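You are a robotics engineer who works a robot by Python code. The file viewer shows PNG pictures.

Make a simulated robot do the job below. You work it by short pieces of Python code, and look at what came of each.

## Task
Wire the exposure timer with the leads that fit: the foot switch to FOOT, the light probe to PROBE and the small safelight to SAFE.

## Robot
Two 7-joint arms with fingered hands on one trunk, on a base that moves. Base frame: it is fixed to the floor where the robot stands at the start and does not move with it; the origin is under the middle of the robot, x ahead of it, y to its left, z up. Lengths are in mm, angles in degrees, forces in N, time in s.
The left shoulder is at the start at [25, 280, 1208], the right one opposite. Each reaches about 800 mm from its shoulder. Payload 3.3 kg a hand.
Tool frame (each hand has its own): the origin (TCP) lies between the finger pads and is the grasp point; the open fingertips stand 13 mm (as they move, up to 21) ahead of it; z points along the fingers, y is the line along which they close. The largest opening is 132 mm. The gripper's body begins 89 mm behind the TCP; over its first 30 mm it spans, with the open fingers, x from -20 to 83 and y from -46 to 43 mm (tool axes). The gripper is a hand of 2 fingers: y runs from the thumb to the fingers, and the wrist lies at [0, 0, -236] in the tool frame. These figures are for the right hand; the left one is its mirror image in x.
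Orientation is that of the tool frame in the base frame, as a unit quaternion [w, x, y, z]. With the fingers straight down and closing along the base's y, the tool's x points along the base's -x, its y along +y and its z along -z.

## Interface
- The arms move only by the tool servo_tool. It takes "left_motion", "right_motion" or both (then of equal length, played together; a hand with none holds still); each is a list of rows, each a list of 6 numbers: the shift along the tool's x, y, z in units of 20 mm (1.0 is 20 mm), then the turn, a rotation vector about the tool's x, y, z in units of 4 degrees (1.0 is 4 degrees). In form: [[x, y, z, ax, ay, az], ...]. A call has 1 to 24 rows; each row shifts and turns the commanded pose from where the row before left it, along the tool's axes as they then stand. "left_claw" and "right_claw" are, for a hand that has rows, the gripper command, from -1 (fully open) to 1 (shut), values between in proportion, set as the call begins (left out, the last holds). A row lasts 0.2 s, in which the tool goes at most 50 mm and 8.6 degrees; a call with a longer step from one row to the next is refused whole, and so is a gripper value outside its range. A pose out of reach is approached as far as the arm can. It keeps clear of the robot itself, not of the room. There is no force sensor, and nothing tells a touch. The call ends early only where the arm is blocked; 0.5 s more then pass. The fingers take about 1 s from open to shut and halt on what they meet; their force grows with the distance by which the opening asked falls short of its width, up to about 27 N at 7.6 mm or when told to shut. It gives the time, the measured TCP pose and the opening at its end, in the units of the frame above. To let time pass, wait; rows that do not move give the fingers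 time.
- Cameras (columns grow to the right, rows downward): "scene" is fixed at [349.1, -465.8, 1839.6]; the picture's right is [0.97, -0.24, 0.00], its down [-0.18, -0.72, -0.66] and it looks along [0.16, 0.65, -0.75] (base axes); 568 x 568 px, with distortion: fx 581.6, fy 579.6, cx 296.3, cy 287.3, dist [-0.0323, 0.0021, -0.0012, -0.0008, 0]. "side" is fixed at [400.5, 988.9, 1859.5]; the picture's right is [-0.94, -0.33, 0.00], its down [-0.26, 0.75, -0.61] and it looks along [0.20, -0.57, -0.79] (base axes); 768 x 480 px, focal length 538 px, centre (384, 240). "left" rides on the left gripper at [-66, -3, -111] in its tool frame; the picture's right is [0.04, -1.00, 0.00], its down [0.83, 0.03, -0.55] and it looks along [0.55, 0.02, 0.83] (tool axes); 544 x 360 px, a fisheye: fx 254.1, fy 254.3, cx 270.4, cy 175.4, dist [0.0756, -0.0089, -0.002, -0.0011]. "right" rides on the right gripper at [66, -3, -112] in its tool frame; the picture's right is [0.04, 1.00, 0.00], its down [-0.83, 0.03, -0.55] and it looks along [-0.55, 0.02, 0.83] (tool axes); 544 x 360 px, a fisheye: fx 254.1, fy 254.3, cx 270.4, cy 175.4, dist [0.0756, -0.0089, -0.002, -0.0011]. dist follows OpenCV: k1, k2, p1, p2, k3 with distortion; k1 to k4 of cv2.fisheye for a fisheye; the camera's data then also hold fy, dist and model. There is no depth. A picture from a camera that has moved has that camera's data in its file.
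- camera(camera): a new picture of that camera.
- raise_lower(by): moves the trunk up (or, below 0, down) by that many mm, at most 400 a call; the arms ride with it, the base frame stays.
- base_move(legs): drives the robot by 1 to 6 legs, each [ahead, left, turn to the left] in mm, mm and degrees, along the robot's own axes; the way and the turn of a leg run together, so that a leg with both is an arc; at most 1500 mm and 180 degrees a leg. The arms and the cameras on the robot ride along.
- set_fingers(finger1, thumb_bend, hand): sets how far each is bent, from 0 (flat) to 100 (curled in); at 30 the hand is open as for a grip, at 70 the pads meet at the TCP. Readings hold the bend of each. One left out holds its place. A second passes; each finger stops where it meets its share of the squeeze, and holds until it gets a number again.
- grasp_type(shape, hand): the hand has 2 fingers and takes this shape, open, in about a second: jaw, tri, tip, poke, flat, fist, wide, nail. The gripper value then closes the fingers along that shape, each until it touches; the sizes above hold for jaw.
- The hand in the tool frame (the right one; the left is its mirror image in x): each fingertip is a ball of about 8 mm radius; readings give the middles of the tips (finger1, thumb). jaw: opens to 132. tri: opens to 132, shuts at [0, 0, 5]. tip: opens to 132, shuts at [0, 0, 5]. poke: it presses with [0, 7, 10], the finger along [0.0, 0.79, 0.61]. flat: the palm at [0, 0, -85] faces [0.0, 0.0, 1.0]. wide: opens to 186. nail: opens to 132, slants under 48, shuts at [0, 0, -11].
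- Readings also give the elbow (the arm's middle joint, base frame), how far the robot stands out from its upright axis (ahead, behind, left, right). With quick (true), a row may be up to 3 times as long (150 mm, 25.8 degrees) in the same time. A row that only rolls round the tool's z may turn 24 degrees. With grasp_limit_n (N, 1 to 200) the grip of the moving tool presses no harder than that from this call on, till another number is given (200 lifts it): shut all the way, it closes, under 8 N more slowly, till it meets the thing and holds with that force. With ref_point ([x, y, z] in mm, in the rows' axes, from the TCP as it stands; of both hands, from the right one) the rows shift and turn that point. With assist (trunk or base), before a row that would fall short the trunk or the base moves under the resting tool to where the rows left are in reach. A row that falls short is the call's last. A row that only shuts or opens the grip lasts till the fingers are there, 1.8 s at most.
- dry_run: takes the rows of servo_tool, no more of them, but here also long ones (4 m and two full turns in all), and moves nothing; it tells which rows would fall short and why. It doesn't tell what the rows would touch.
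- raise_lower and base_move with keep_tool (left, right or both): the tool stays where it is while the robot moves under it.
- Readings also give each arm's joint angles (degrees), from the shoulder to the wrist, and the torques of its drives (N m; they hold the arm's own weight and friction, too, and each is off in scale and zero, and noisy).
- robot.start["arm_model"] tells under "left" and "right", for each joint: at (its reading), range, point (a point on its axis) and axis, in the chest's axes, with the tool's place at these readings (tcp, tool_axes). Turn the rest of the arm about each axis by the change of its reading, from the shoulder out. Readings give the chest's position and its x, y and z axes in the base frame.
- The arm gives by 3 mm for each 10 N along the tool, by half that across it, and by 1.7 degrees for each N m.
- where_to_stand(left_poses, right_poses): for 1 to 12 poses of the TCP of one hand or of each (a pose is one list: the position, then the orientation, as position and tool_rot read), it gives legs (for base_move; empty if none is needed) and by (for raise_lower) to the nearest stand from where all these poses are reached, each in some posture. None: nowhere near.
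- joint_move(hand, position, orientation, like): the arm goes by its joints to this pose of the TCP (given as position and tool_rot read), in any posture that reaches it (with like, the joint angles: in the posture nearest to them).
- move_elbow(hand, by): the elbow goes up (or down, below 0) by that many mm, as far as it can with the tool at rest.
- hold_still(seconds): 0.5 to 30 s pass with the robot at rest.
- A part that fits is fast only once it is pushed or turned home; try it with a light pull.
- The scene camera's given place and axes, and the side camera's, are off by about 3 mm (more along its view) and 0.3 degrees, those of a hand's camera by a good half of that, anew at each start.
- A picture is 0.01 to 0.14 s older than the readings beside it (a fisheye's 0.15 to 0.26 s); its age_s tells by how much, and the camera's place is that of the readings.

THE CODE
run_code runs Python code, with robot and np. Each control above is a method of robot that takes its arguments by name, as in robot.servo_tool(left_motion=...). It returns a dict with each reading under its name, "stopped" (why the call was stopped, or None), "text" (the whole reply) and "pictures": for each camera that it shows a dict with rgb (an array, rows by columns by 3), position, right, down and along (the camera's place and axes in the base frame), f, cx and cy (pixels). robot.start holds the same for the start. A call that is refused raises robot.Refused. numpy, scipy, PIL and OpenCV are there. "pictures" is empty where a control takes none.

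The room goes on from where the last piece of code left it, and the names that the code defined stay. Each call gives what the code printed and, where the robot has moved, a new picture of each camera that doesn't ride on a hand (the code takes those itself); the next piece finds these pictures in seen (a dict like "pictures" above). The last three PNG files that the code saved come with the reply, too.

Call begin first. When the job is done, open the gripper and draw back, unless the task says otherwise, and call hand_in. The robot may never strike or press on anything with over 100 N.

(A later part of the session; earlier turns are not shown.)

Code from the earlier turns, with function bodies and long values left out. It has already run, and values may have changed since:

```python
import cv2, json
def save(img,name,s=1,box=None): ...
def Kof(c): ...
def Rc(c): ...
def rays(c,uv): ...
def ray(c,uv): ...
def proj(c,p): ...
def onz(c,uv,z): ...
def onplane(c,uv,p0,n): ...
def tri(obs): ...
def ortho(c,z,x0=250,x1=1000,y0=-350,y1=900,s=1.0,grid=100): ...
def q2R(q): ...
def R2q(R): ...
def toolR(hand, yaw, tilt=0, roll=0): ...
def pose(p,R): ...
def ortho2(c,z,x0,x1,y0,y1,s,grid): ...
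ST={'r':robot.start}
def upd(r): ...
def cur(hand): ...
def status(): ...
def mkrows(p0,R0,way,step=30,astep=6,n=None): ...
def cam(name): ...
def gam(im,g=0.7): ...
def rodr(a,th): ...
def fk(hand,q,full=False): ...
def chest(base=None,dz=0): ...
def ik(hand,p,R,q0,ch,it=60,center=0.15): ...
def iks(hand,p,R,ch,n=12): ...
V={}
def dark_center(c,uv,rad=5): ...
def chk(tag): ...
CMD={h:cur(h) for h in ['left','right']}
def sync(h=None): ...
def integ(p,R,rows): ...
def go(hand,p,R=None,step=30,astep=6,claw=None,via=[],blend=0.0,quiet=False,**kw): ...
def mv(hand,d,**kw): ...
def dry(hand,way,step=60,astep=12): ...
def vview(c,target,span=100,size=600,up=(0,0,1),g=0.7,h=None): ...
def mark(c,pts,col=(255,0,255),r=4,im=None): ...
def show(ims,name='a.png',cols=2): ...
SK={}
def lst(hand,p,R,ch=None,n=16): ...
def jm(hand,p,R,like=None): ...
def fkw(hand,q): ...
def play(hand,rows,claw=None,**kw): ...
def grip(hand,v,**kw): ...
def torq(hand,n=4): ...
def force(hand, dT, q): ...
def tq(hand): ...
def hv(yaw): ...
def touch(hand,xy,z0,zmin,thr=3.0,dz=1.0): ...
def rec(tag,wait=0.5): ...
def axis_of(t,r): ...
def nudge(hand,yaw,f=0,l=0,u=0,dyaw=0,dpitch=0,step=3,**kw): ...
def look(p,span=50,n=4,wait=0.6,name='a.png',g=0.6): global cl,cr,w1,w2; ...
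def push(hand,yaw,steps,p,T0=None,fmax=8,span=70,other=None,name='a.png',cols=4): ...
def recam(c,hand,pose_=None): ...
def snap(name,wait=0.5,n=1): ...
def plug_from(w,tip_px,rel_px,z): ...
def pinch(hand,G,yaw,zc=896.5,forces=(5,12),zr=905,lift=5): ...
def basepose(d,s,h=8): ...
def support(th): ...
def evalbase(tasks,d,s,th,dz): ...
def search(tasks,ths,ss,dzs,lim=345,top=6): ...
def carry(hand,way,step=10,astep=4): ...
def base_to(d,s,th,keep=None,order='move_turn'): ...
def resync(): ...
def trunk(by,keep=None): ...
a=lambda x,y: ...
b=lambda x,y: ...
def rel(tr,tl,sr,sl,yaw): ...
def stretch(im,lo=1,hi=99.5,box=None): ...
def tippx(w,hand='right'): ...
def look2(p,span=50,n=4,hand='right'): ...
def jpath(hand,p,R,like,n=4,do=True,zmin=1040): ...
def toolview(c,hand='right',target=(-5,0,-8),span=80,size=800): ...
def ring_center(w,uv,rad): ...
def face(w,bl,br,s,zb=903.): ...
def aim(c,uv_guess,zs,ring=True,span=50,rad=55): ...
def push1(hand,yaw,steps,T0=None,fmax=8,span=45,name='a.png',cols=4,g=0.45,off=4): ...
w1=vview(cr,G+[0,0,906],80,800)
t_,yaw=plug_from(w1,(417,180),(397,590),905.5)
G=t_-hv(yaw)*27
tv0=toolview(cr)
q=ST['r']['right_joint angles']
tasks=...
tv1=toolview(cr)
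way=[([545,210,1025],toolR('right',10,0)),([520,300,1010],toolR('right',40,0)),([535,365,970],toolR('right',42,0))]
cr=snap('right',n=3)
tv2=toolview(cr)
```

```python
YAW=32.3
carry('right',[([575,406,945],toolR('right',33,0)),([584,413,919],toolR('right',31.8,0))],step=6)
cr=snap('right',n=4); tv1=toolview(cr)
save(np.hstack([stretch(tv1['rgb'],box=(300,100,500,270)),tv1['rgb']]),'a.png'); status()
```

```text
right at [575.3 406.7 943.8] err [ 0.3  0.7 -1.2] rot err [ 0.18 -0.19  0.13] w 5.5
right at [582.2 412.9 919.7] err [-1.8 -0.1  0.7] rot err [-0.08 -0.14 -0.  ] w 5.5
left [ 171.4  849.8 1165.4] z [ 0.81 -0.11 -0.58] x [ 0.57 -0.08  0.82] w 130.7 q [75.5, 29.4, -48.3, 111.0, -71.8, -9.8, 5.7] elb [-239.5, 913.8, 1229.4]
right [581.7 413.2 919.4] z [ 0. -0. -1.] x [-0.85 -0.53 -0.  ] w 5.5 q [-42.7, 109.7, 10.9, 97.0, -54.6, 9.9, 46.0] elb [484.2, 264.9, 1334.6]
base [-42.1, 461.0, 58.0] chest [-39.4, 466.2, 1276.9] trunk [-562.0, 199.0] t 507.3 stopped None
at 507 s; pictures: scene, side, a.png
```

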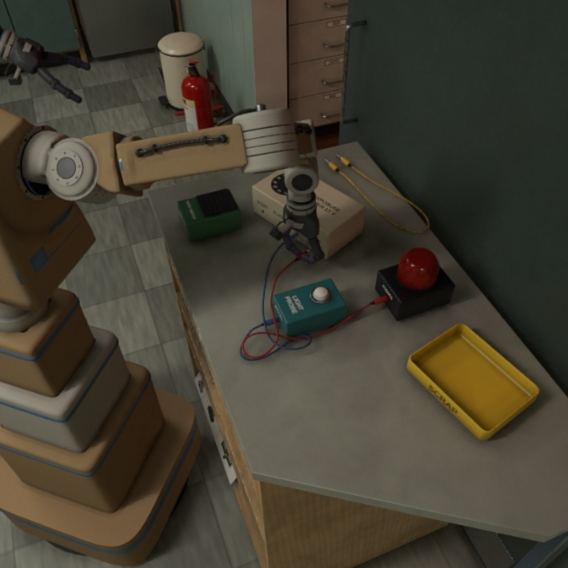

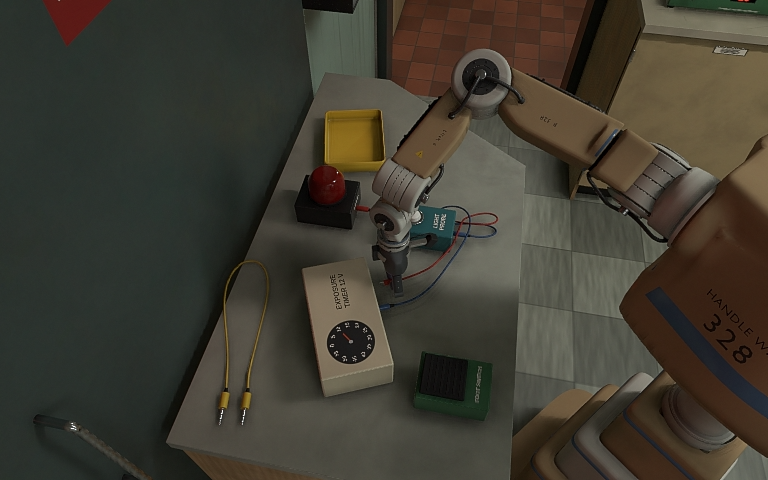

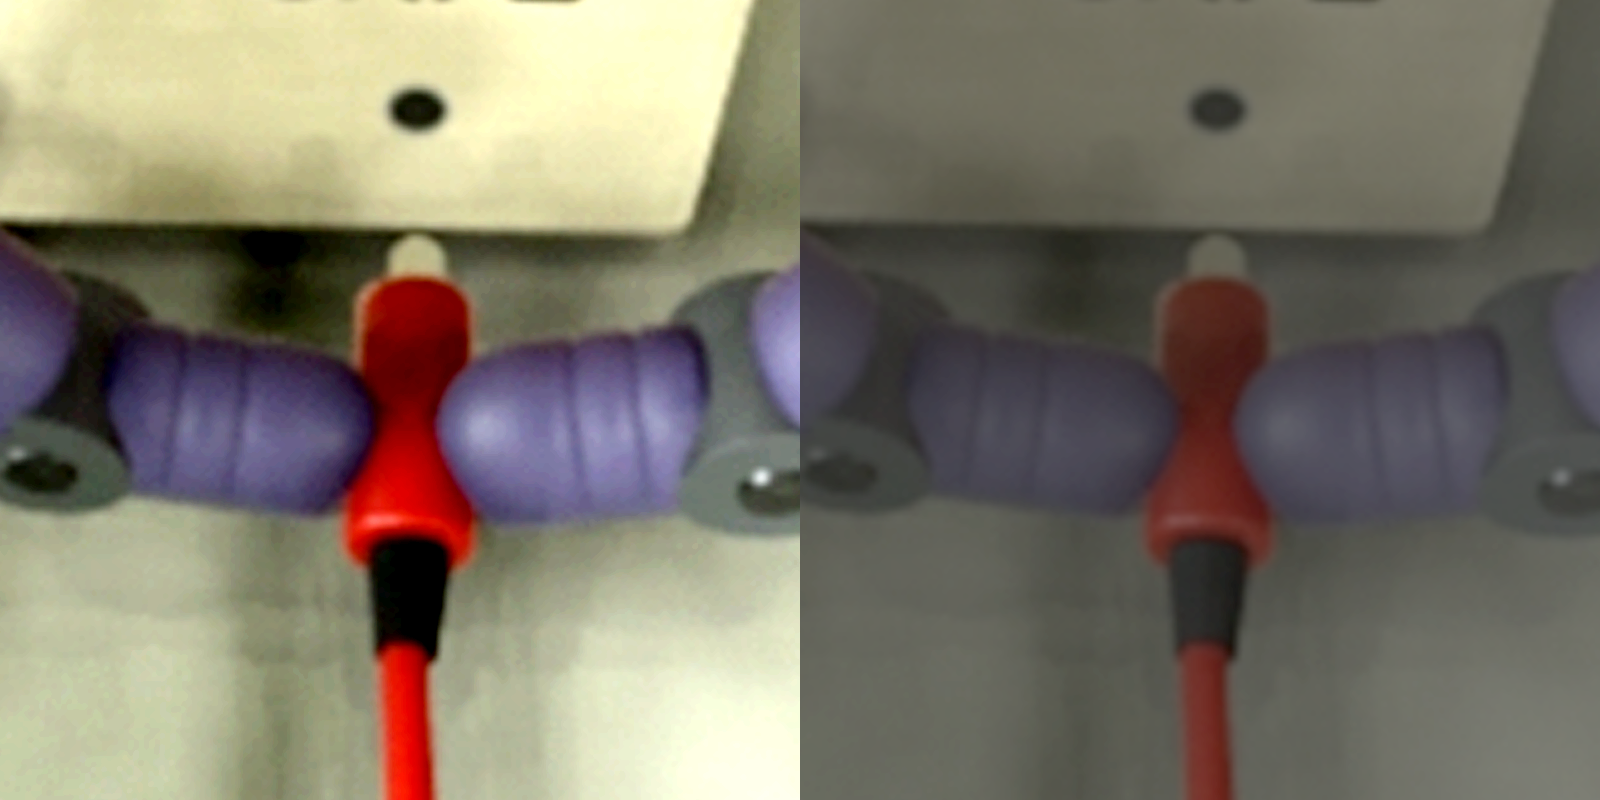

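```python
t=onz(tv1,(417,235),-7.7);r=onz(tv1,(406,648),-7.7);print(t,r,np.degrees(np.arctan2((t-r)[1],-(t-r)[0])))
TIP=t; tipray=ray(tv1,(417,235))
p,R=CMD['right']; so=p+R@onz(tv1,(417,109),-7.5)
so,d,w=aim(cr,so,926.5,ring=False)
nudge('right',YAW,f=d@hv(YAW)-4,l=d@hv(YAW+90),u=d[2],dyaw=-0.4)
cr=snap('right',n=4); so,d,w=aim(cr,so,926.5,ring=False,rad=45)
im=stretch(w['rgb'],box=(200,200,400,360)); u=tippx(w); cv2.circle(im,(int(u[0]),int(u[1])),3,(255,0,255),1);print(u)
show([im,w])
```

```text
[-27.21  -0.99  -7.7 ] [21.35 -1.69 -7.7 ] 0.8232800674138715
socket [624.34 437.67 926.5 ] [299.4  300.13] socket-tip f,l,u 20.081458538970697 0.5226330159984035 -0.20000000000004547
right at [597.8 420.9 918.9] err [ 0.58 -1.3   0.1 ] rot err [-0.08 -0.14  0.29] w 5.5
socket [622.57 438.26 926.5 ] [281.95 309.83] socket-tip f,l,u 2.8221240473516698 1.4473565932244177 -2.2737367544323206e-13
[299.23 335.29]
at 509 s; pictures: scene, side, a.png
```

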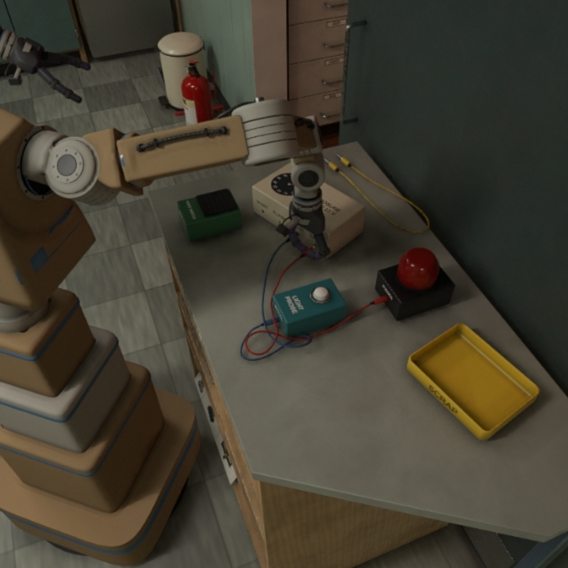

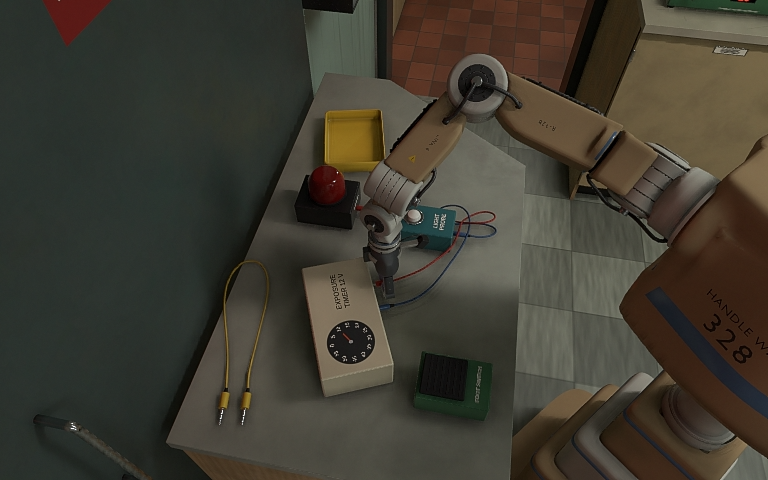

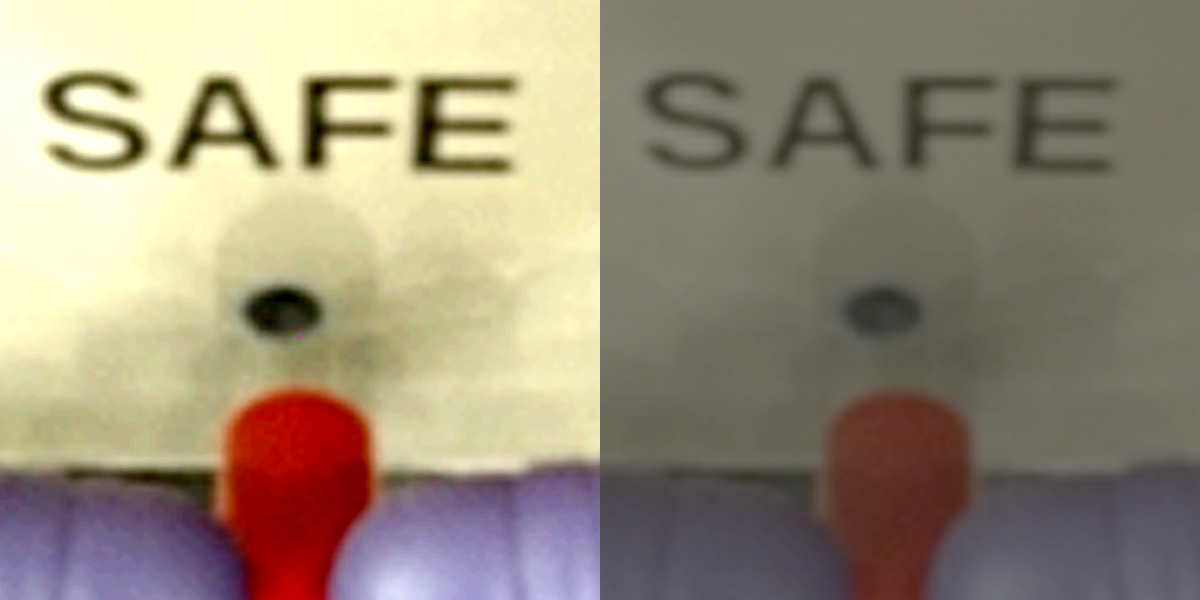

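```python
nudge('right',YAW,l=1.4)
cr=snap('right',n=4); so,d,w=aim(cr,so,926.5,ring=False,rad=45)
if abs(d@hv(YAW+90))>0.3:
    nudge('right',YAW,l=d@hv(YAW+90)); cr=snap('right',n=4); so,d,w=aim(cr,so,926.5,ring=False,rad=45)
T0=push1('right',YAW,[1.2,1.2,1,1,1,1,1,1],fmax=4,g=0.7)
```

```text
right at [597.1 422.7 918.2] err [ 0.63 -0.68 -0.6 ] rot err [-0.11 -0.03 -0.19] w 5.5
socket [623.26 438.11 926.5 ] [305.53 295.08] socket-tip f,l,u 3.327046825403019 -0.4531242292255009 -2.2737367544323206e-13
right at [596.2 422.4 917.3] err [-0.51 -0.6  -1.5 ] rot err [-0.11 -0.03 -0.19] w 5.5
socket [623.24 437.97 926.5 ] [300.74 300.29] socket-tip f,l,u 3.237780378391895 -0.10340513396504616 -2.2737367544323206e-13
adv 1.2 F(f,l,u) [ 0.13 -0.1  -0.66] pos [597.4 422.4 917.5] w 5.0
adv 2.4 F(f,l,u) [ 0.05 -0.15 -0.04] pos [599.1 423.8 918.7] w 5.0
adv 3.4 F(f,l,u) [-0.47  1.37 -1.09] pos [599.6 423.4 918.7] w 4.9
adv 4.4 F(f,l,u) [-0.61  0.02  0.1 ] pos [600.3 424.2 919.8] w 4.9
adv 5.4 F(f,l,u) [-1.4  -0.52  0.51] pos [600.4 425.1 918.4] w 4.9
adv 6.4 F(f,l,u) [-2.36  0.23 -0.14] pos [600.  425.  918.1] w 4.9
adv 7.4 F(f,l,u) [-3.09  0.47 -0.36] pos [601.3 425.9 917.2] w 4.9
adv 8.4 F(f,l,u) [-3.98 -0.12 -0.28] pos [601.6 426.5 918.8] w 4.9
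at 527 s; pictures: scene, side, a.png
```

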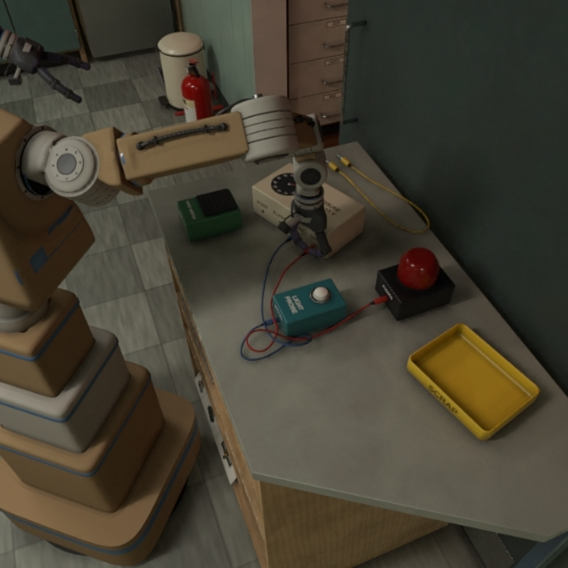

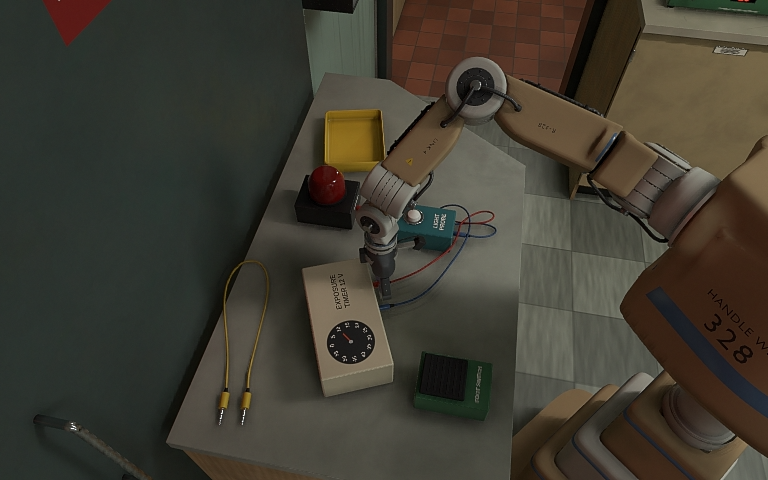

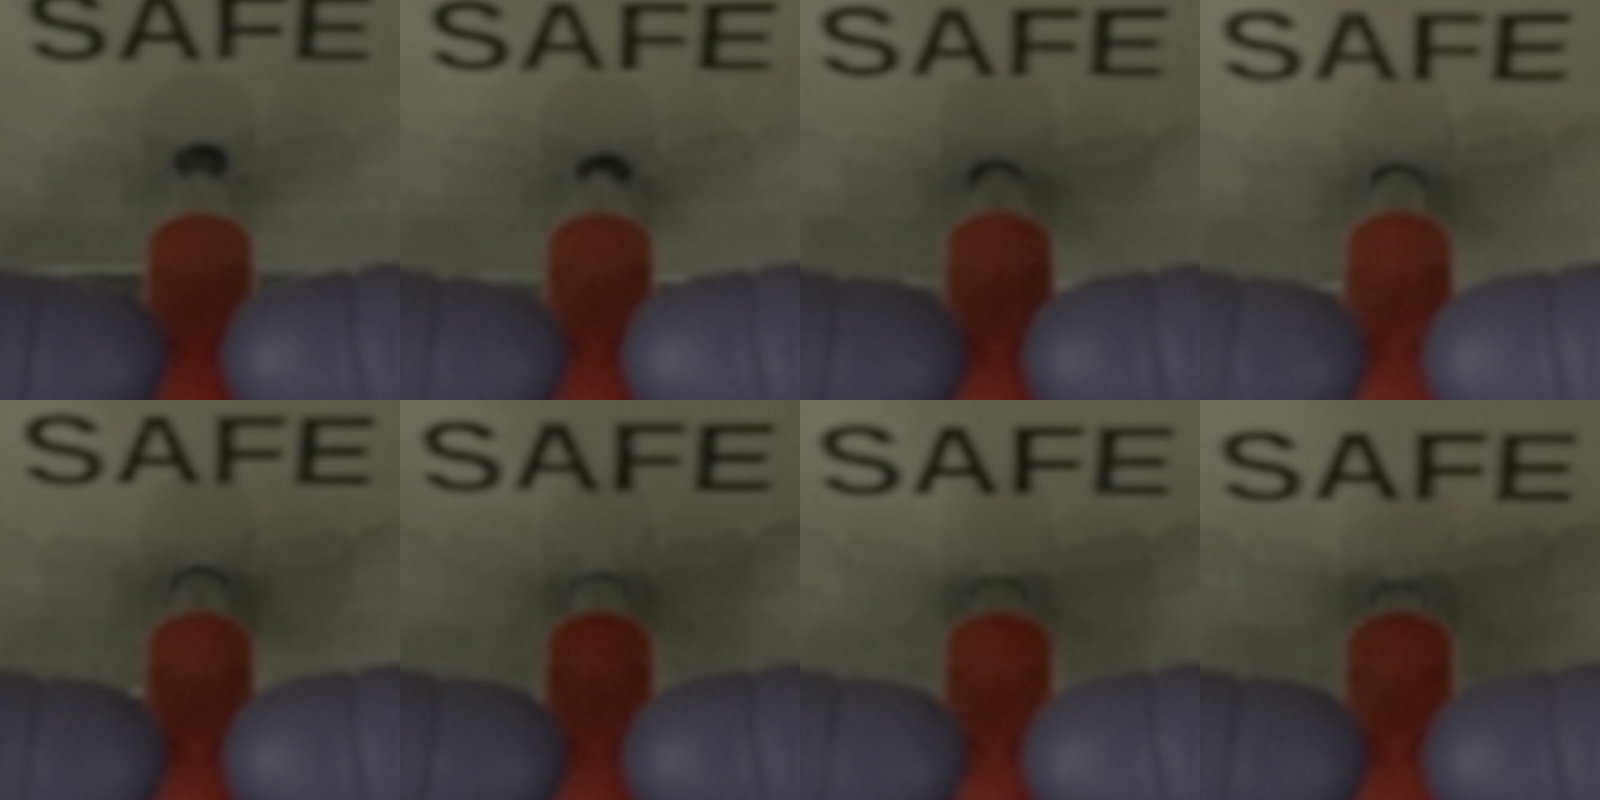

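```python
T0=push1('right',YAW,[1.5,1.5,1.5,1.5,1.5,1.5,1.5,1.5],T0=T0,fmax=11.5,g=0.7)
```

```text
adv 1.5 F(f,l,u) [-4.95 -0.4  -0.3 ] pos [602.  426.8 918.8] w 4.9
adv 3.0 F(f,l,u) [-6.49  0.05 -0.38] pos [602.7 427.2 918.2] w 4.9
adv 4.5 F(f,l,u) [-7.57  0.11 -0.18] pos [605.9 427.6 917.9] w 5.0
adv 6.0 F(f,l,u) [-8.97  1.02 -0.03] pos [604.4 426.5 918.4] w 5.0
adv 7.5 F(f,l,u) [-6.07  0.77 -0.95] pos [607.7 428.4 918.6] w 5.0
adv 9.0 F(f,l,u) [-7.31  0.3  -0.4 ] pos [608.  428.7 918.5] w 5.0
adv 10.5 F(f,l,u) [-10.59   0.44   0.64] pos [607.7 429.3 919.1] w 5.1
adv 12.0 F(f,l,u) [-11.17   0.6   -0.21] pos [607.2 430.2 920. ] w 5.2
at 541 s; pictures: scene, side, a.png
```

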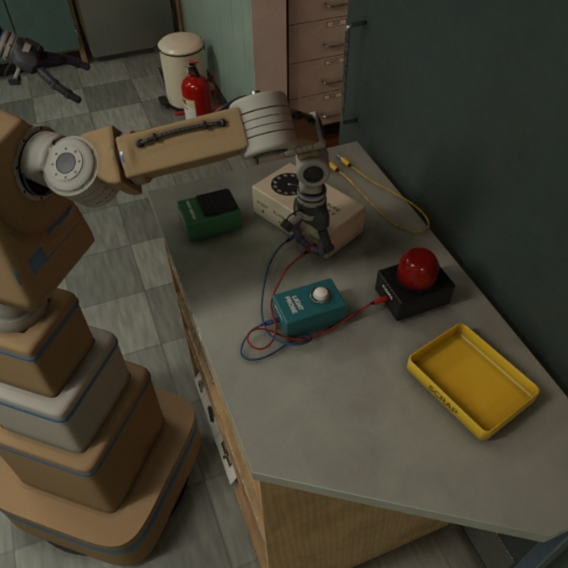

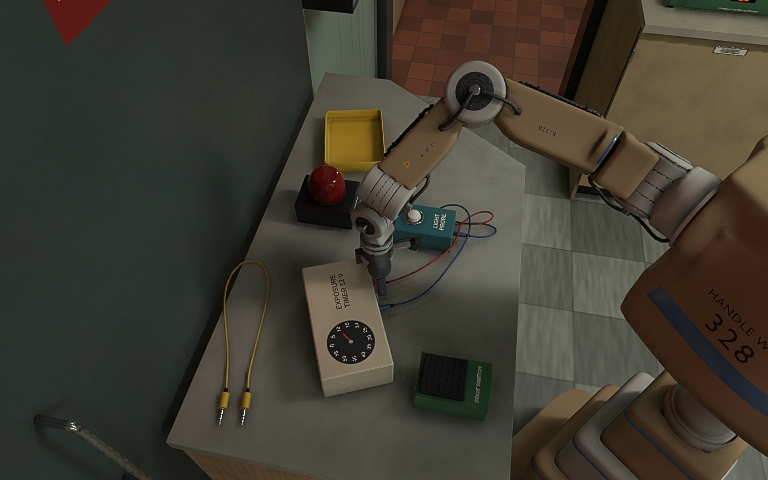

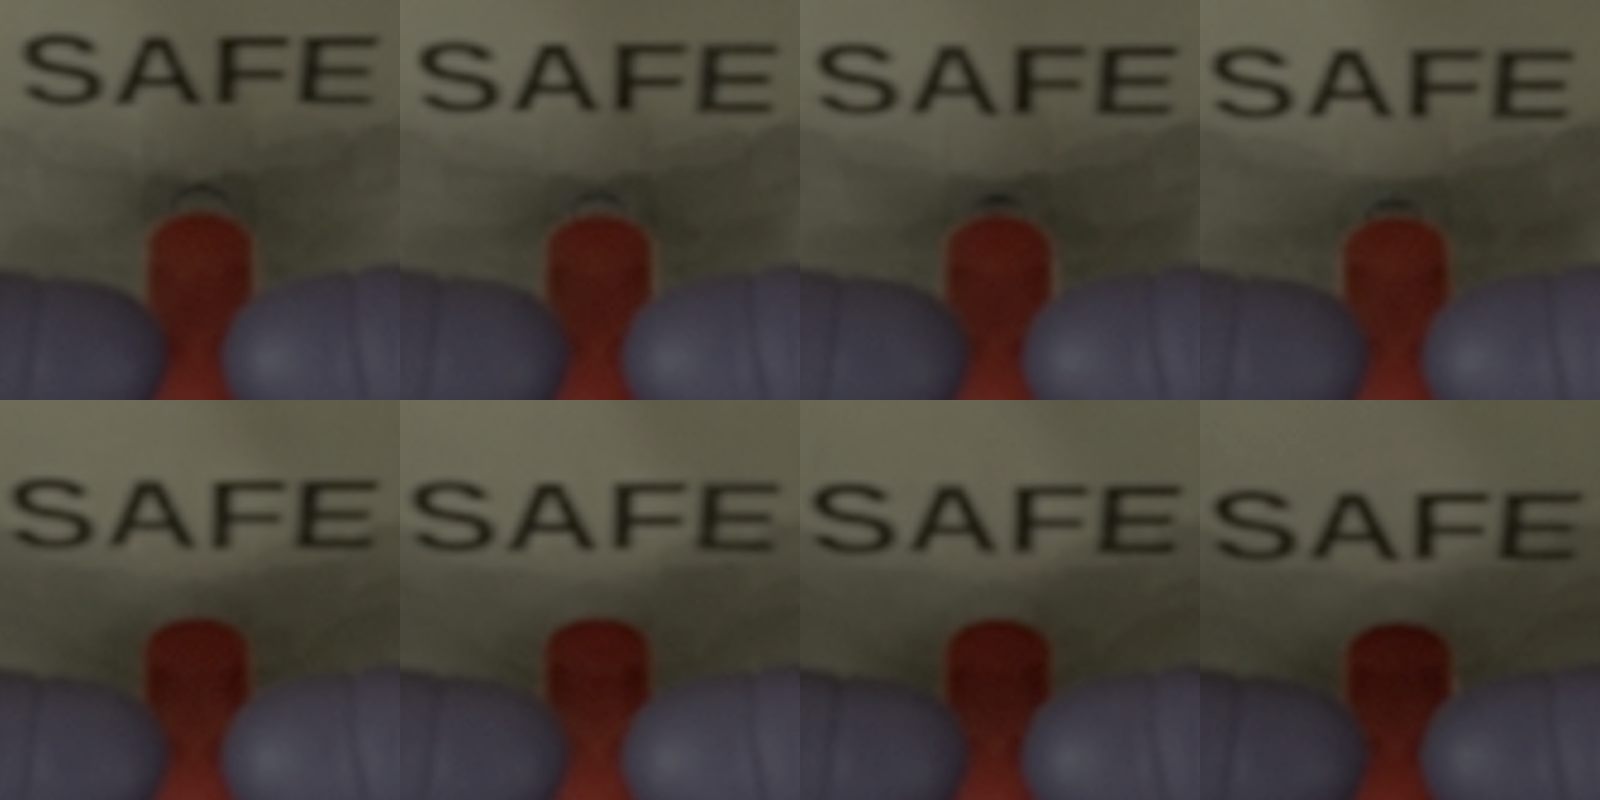

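```python
T0=push1('right',YAW,[-4,-2,-1.5,-0.7,4,3.5,-4.3],T0=T0,fmax=14,name='b.png',g=.7)
grip('right',0.72,grasp_limit_n=200)
nudge('right',YAW,f=-3,u=5,step=2.5)
mv('right',-hv(YAW)*10+[0,0,60],step=10)
go('right',[590,400,1000],toolR('right',70,0),astep=7,claw=0.2)
cr=snap('right',n=3); show([vview(cr,[592,452,926],150,800,g=.6)],cols=1); status()
```

```text
adv -4.0 F(f,l,u) [-5.83  1.73  1.15] pos [607.2 430.  919.9] w 5.3
adv -6.0 F(f,l,u) [-3.03  2.06  0.31] pos [607.2 429.8 920.1] w 5.2
adv -7.5 F(f,l,u) [2.09 1.3  1.53] pos [607.1 427.7 917.3] w 5.2
adv -8.2 F(f,l,u) [3.66 1.07 0.3 ] pos [607.  427.6 917.4] w 5.2
adv -4.2 F(f,l,u) [-4.99  1.79  0.49] pos [607.2 427.7 917.3] w 5.2
adv -0.7 F(f,l,u) [-10.77   2.44   0.57] pos [608.  428.9 919.8] w 5.3
adv -5.0 F(f,l,u) [-2.86  1.53  0.81] pos [607.9 428.9 919.9] w 5.3
right claw 0.72 w 18.5 [70.0, 53.0] [[-0.5, 17.9, -11.3], [1.1, -17.8, -12.9]]
right at [607.3 429.7 925.4] err [0.1  0.07 1.6 ] rot err [-0.19 -0.17 -0.08] w 18.6
right at [596.9 422.9 983.9] err [-1.84 -1.38  0.1 ] rot err [-0.19 -0.17 -0.08] w 18.6
right at [ 590.5  398.9 1001.7] err [ 0.5 -1.1  1.7] rot err [ 0.13 -0.19  0.05] w 52.2
left [ 170.3  850.3 1166.1] z [ 0.81 -0.11 -0.58] x [ 0.57 -0.08  0.82] w 130.7 q [74.8, 29.5, -48.5, 111.1, -71.5, -10.1, 5.2] elb [-238.2, 914.4, 1229.8]
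right [ 590.6  399.  1001.9] z [ 0.  0. -1.] x [-0.34 -0.94 -0.  ] w 52.2 q [-18.1, 112.2, -1.5, 99.2, -65.3, 17.1, 4.5] elb [467.9, 241.4, 1378.0]
base [-42.1, 461.0, 58.0] chest [-38.6, 467.0, 1281.8] trunk [-562.0, 199.0] t 559.5 stopped None
at 559 s; pictures: scene, side, b.png, a.png
```

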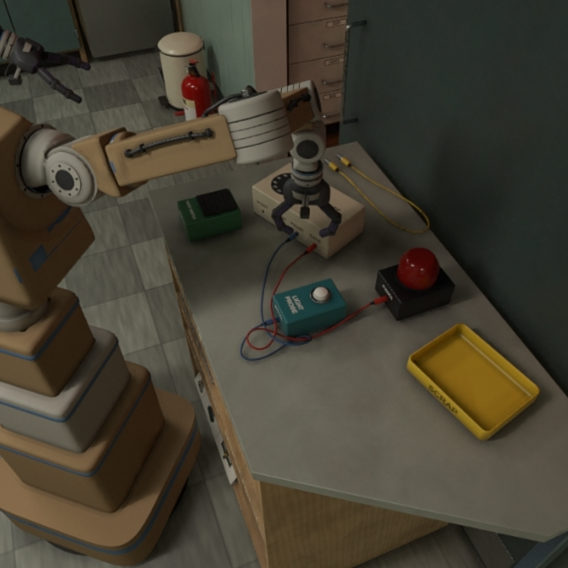

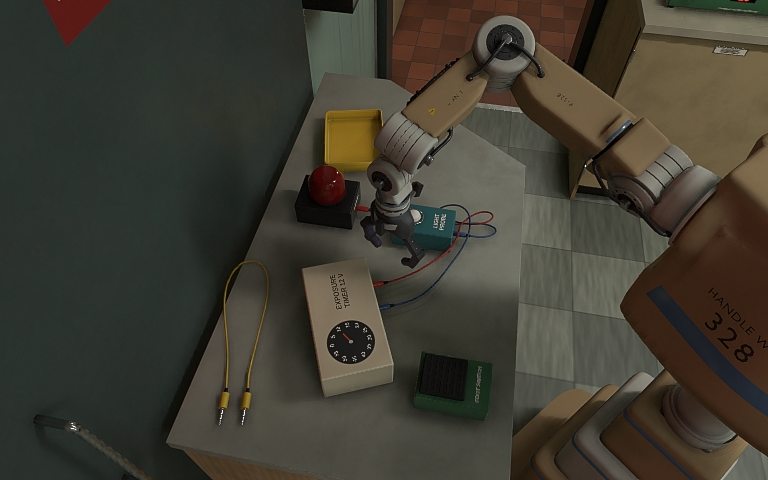

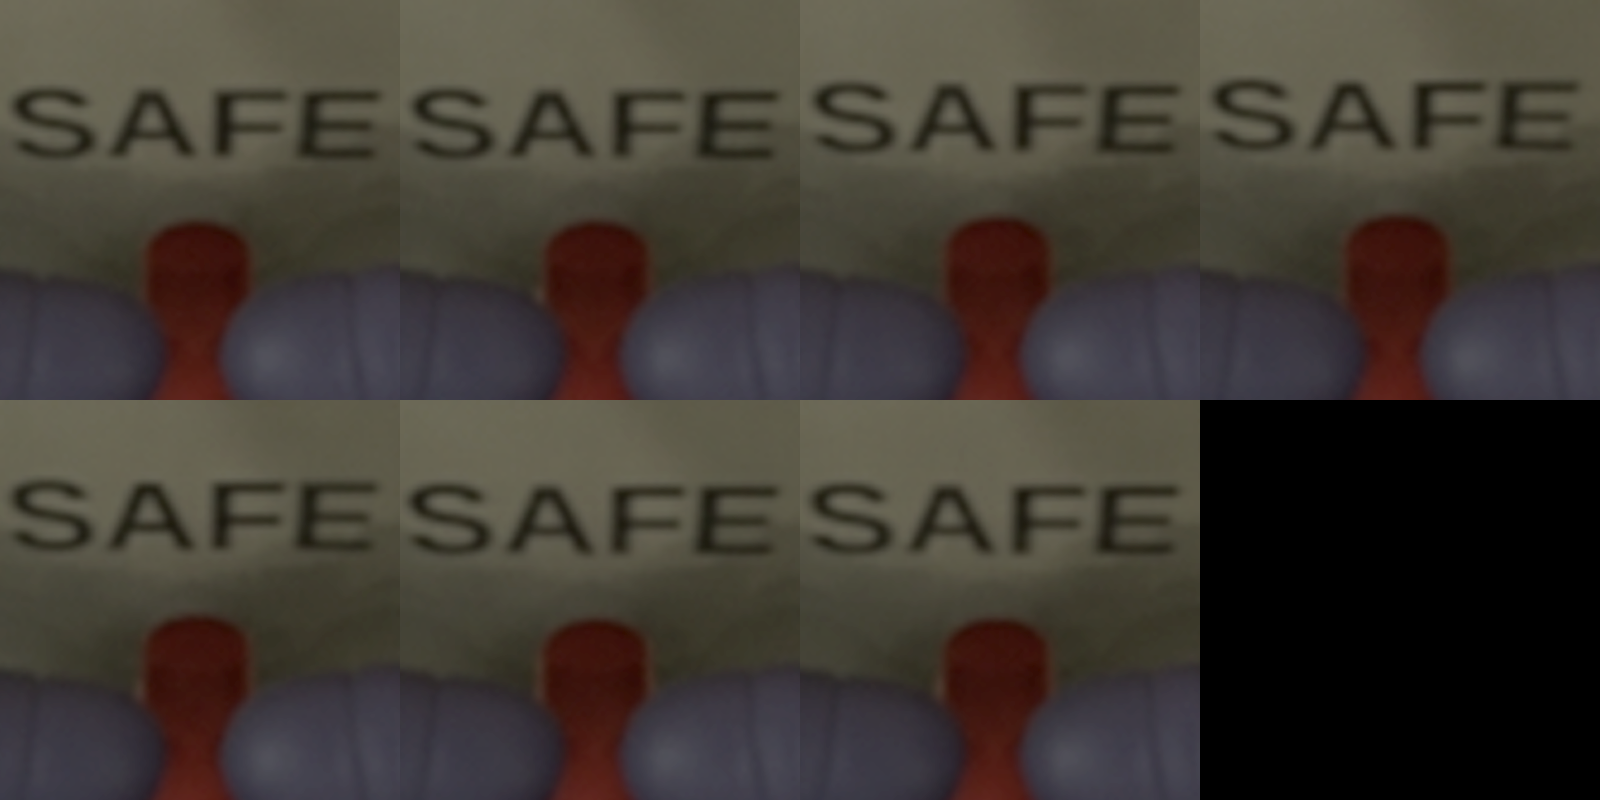

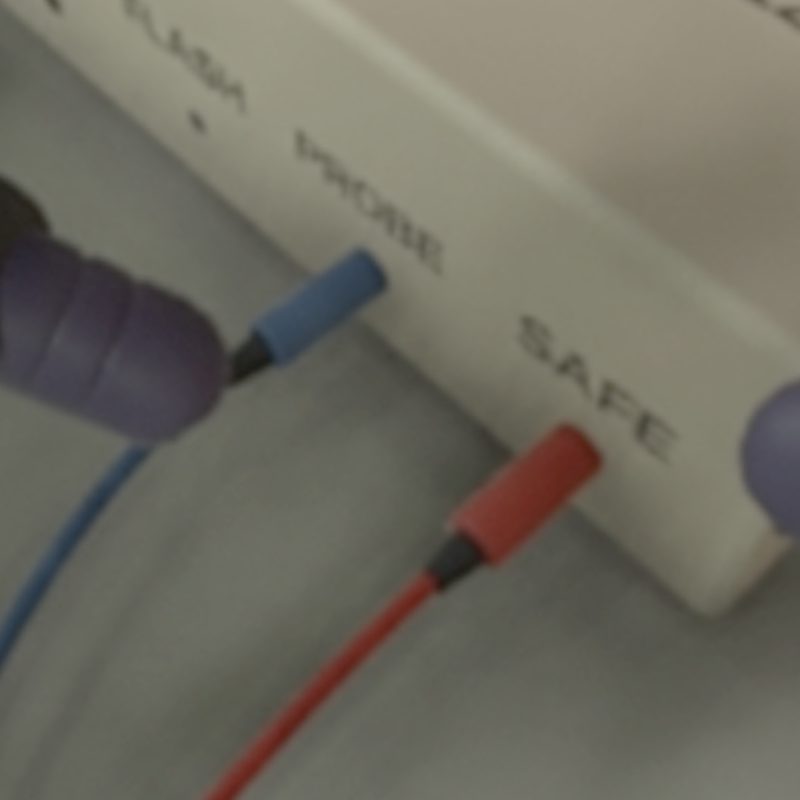

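```python
grip('right',-0.3)
way=[([540,480,1040],toolR('right',45,0)),([515,570,1010],toolR('right',32.3,0))]
if dry('right',way):
    go('right',*way[1],via=way[:1],blend=.7); V['f1']=snap('right',n=3)
way=[([520,545,1000],toolR('right',75,0))]
if dry('right',way):
    go('right',*way[0],blend=.3); V['f2']=snap('right',n=3)
wf1=vview(V['f1'],[500,565,930],170,850,g=.6);wf2=vview(V['f2'],[500,565,930],170,850,g=.6)
show([wf1,wf2]);status()
```

```text
right claw -0.3 w 85.7 [44.0, 44.0] [[-0.7, 50.6, 5.2], [-0.2, -51.8, 4.9]]
5 rows: every row is in reach
right at [ 513.7  568.1 1010.9] err [-1.3 -1.9  0.9] rot err [ 0.03 -0.11  0.22] w 85.8
4 rows: every row is in reach
right at [ 521.3  544.1 1000. ] err [ 1.3 -0.9  0. ] rot err [-0.07  0.09 -0.11] w 85.8
left [ 170.2  850.5 1166.1] z [ 0.81 -0.11 -0.58] x [ 0.57 -0.08  0.82] w 130.7 q [74.9, 29.4, -48.5, 111.2, -71.5, -10.2, 5.4] elb [-239.3, 913.9, 1229.3]
right [521.3 544.2 999.9] z [-0. -0. -1.] x [-0.26 -0.96  0.  ] w 85.8 q [-45.0, 134.4, 20.8, 103.8, -50.7, 21.1, 30.5] elb [465.1, 371.4, 1408.5]
base [-42.1, 461.0, 58.0] chest [-40.4, 468.3, 1281.6] trunk [-562.0, 199.0] t 566.3 stopped None
at 566 s; pictures: scene, side, a.png
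```

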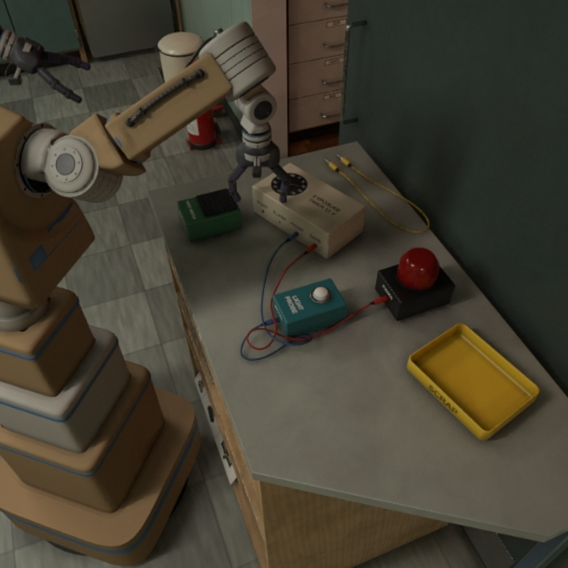

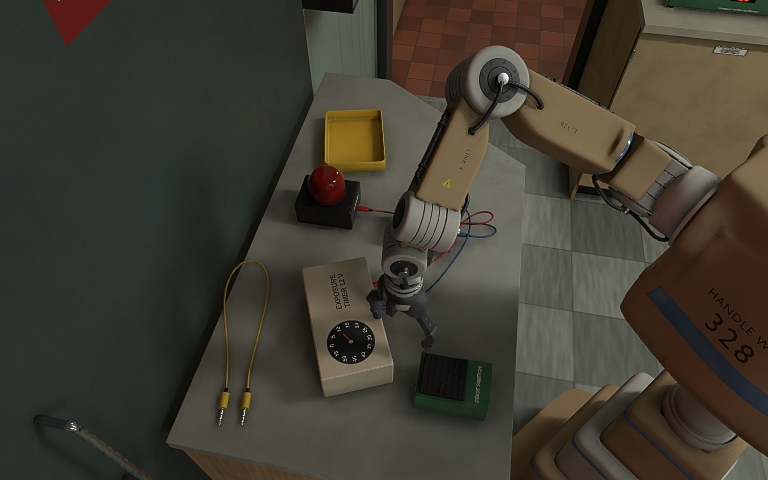

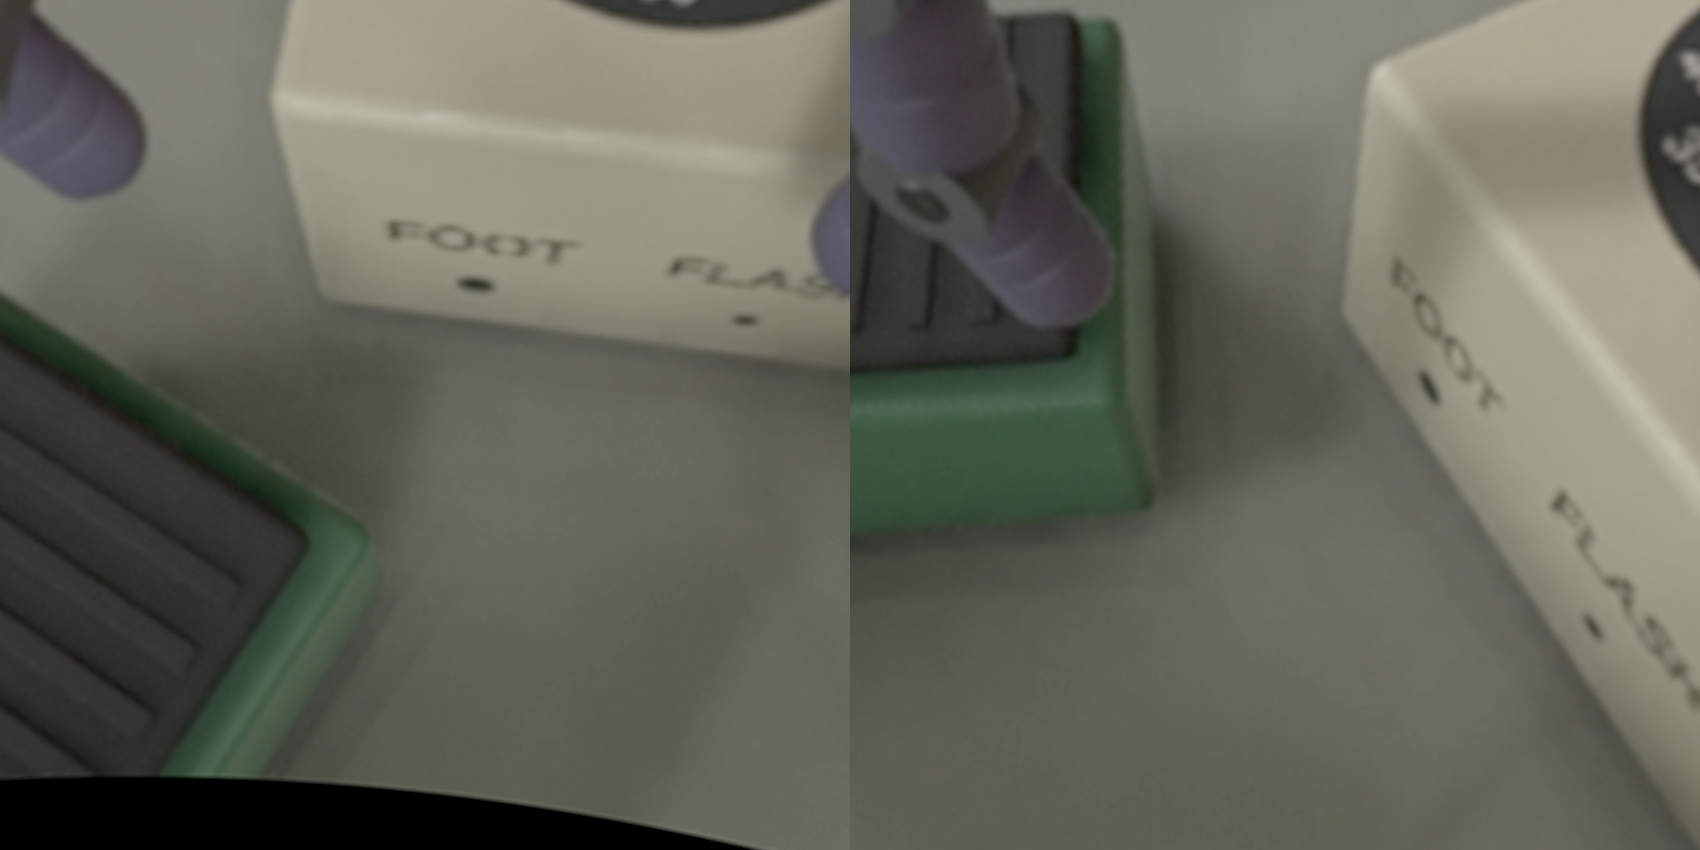

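```python
F=onz(wf1,(476,284),925.5);F2=onz(wf2,(580,387),925.5);print('FOOT',F,F2,tri([(wf1,(476,284)),(wf2,(580,387))]))
print('top corner',tri([(wf1,(368,535)),(wf2,(266,405))]),'pedal corner',tri([(wf1,(307,542)),(wf2,(226,358))]))
def al(p,F): d=F-p; return np.array([d@hv(32.3),-d@hv(122.3),p[2]])
print('bottom corner',onz(wf2,(305,508),903),al(onz(wf2,(305,508),903),F2), 'top corner',al(onz(wf1,(372,535),955),F))
print('back edge pts',al(onz(wf1,(5,295),955),F),al(onz(wf2,(308,200),903),F2))
SK['FOOT']=(F+F2)/2
go('right',[520,470,1090],toolR('right',45,0),blend=.5)
c=snap('left',n=2); V['room']=c; save(gam(c['rgb'][::-1,::-1].copy()),'a.png',2.2)
save(ortho2(c,0,-600,1600,400,2600,0.45,200),'b.png')
```

```text
FOOT [531.64 577.63 925.5 ] [531.56 578.08 925.5 ] (array([531.34, 577.44, 926.56]), array([0.1, 0.1]))
top corner (array([473.53, 554.83, 956.06]), array([0.35, 0.35])) pedal corner (array([466.03, 561.25, 959.95]), array([0.1, 0.1]))
bottom corner [474.22 555.32 903.  ] [ 60.63  11.4  903.  ] top corner [ 60.7   11.26 955.  ]
back edge pts [ 27.13  83.64 955.  ] [ 24.15  87.04 903.  ]
right at [ 520.8  472.4 1089.5] err [ 0.8  2.4 -0.5] rot err [0.06 0.15 0.18] w 85.8
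at 568 s; pictures: scene, side, a.png, b.png
```

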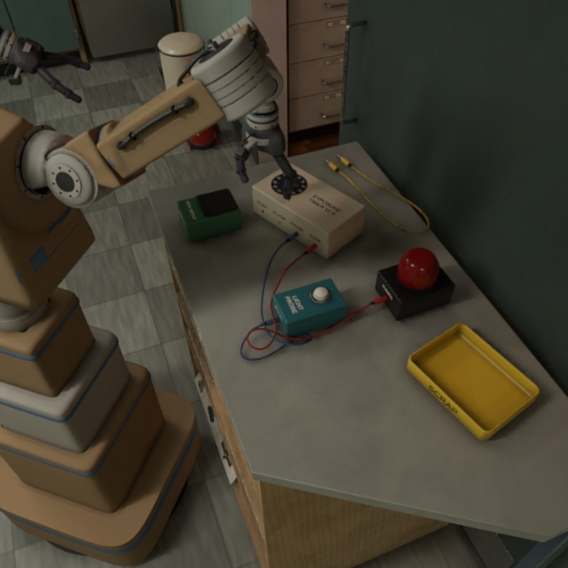

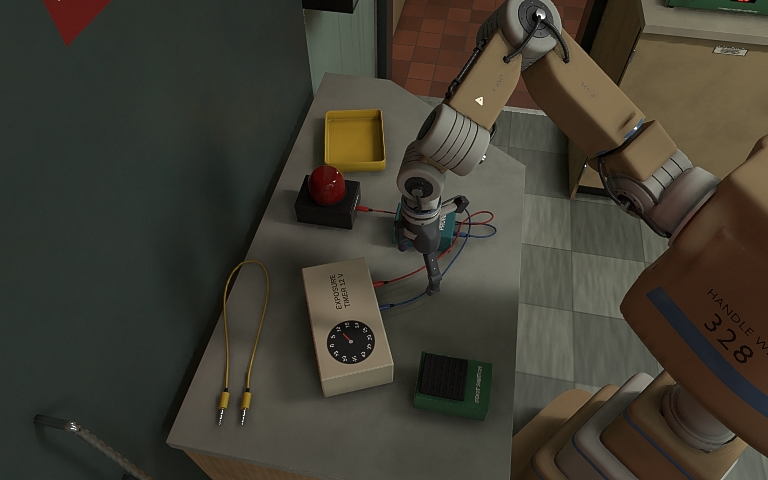

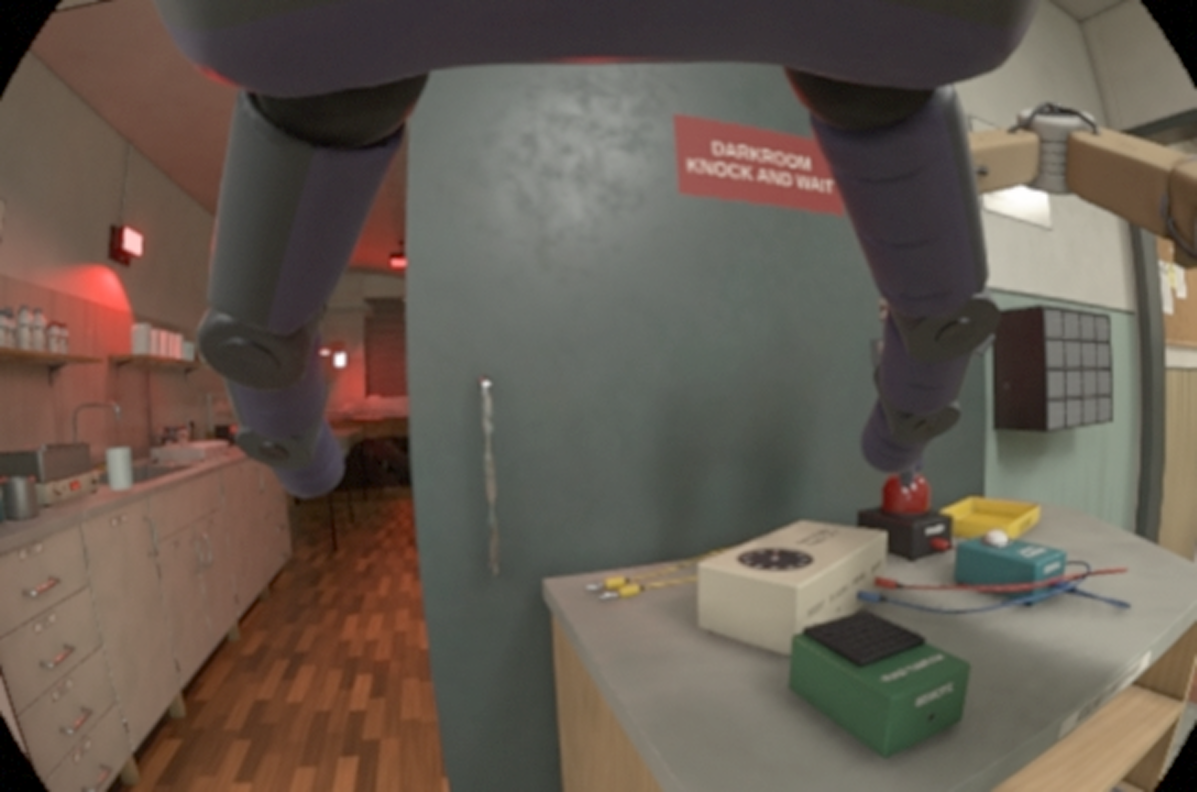

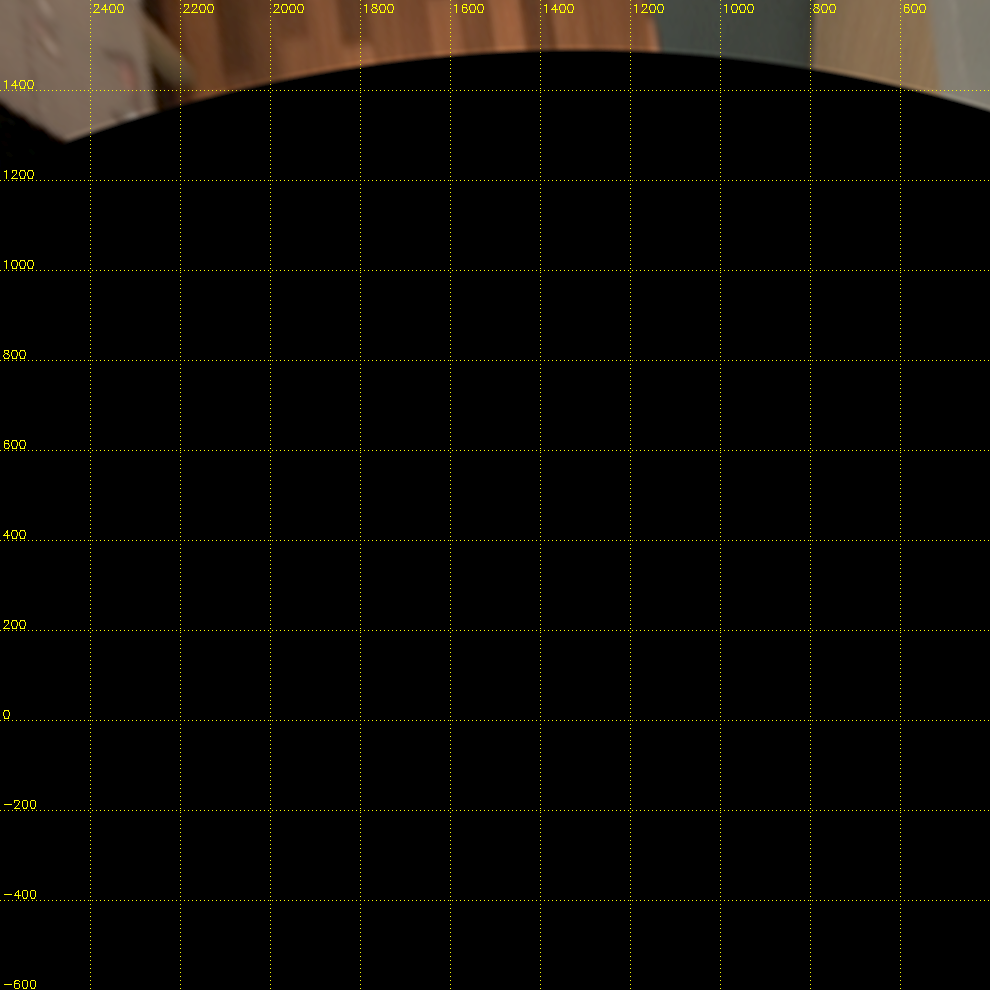

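```python
way=[([120,880,1120],toolR('left',35,12))]
if dry('left',way): go('left',*way[0],astep=7,blend=1)
c=snap('left',n=2); V['room2']=c; save(gam(c['rgb'][::-1,::-1].copy()),'a.png',2.2)
save(ortho2(c,0,-400,1400,400,2400,0.5,200),'b.png'); status(); print(ST['r']['stands out'])
```

```text
5 rows: every row is in reach
left at [ 120.8  880.2 1119.1] err [ 0.8  0.2 -0.9] rot err [-0.13 -0.07 -0.15] w 130.7
left [ 121.3  879.9 1119.1] z [ 0.17  0.12 -0.98] x [0.8  0.56 0.21] w 130.7 q [116.0, 7.4, -96.1, 84.4, -82.3, 15.7, 55.1] elb [-136.9, 859.8, 1407.1]
right [ 520.3  470.4 1089.2] z [-0. -0. -1.] x [-0.7  -0.71  0.  ] w 85.8 q [-17.0, 125.3, 13.8, 112.5, -69.6, 27.9, 50.3] elb [445.3, 276.6, 1437.7]
base [-42.1, 461.0, 58.0] chest [-38.6, 467.1, 1281.0] trunk [-562.0, 199.0] t 571.0 stopped None
[485.0, 291.0, 346.0, 592.0]
at 571 s; pictures: scene, side, a.png, b.png
```

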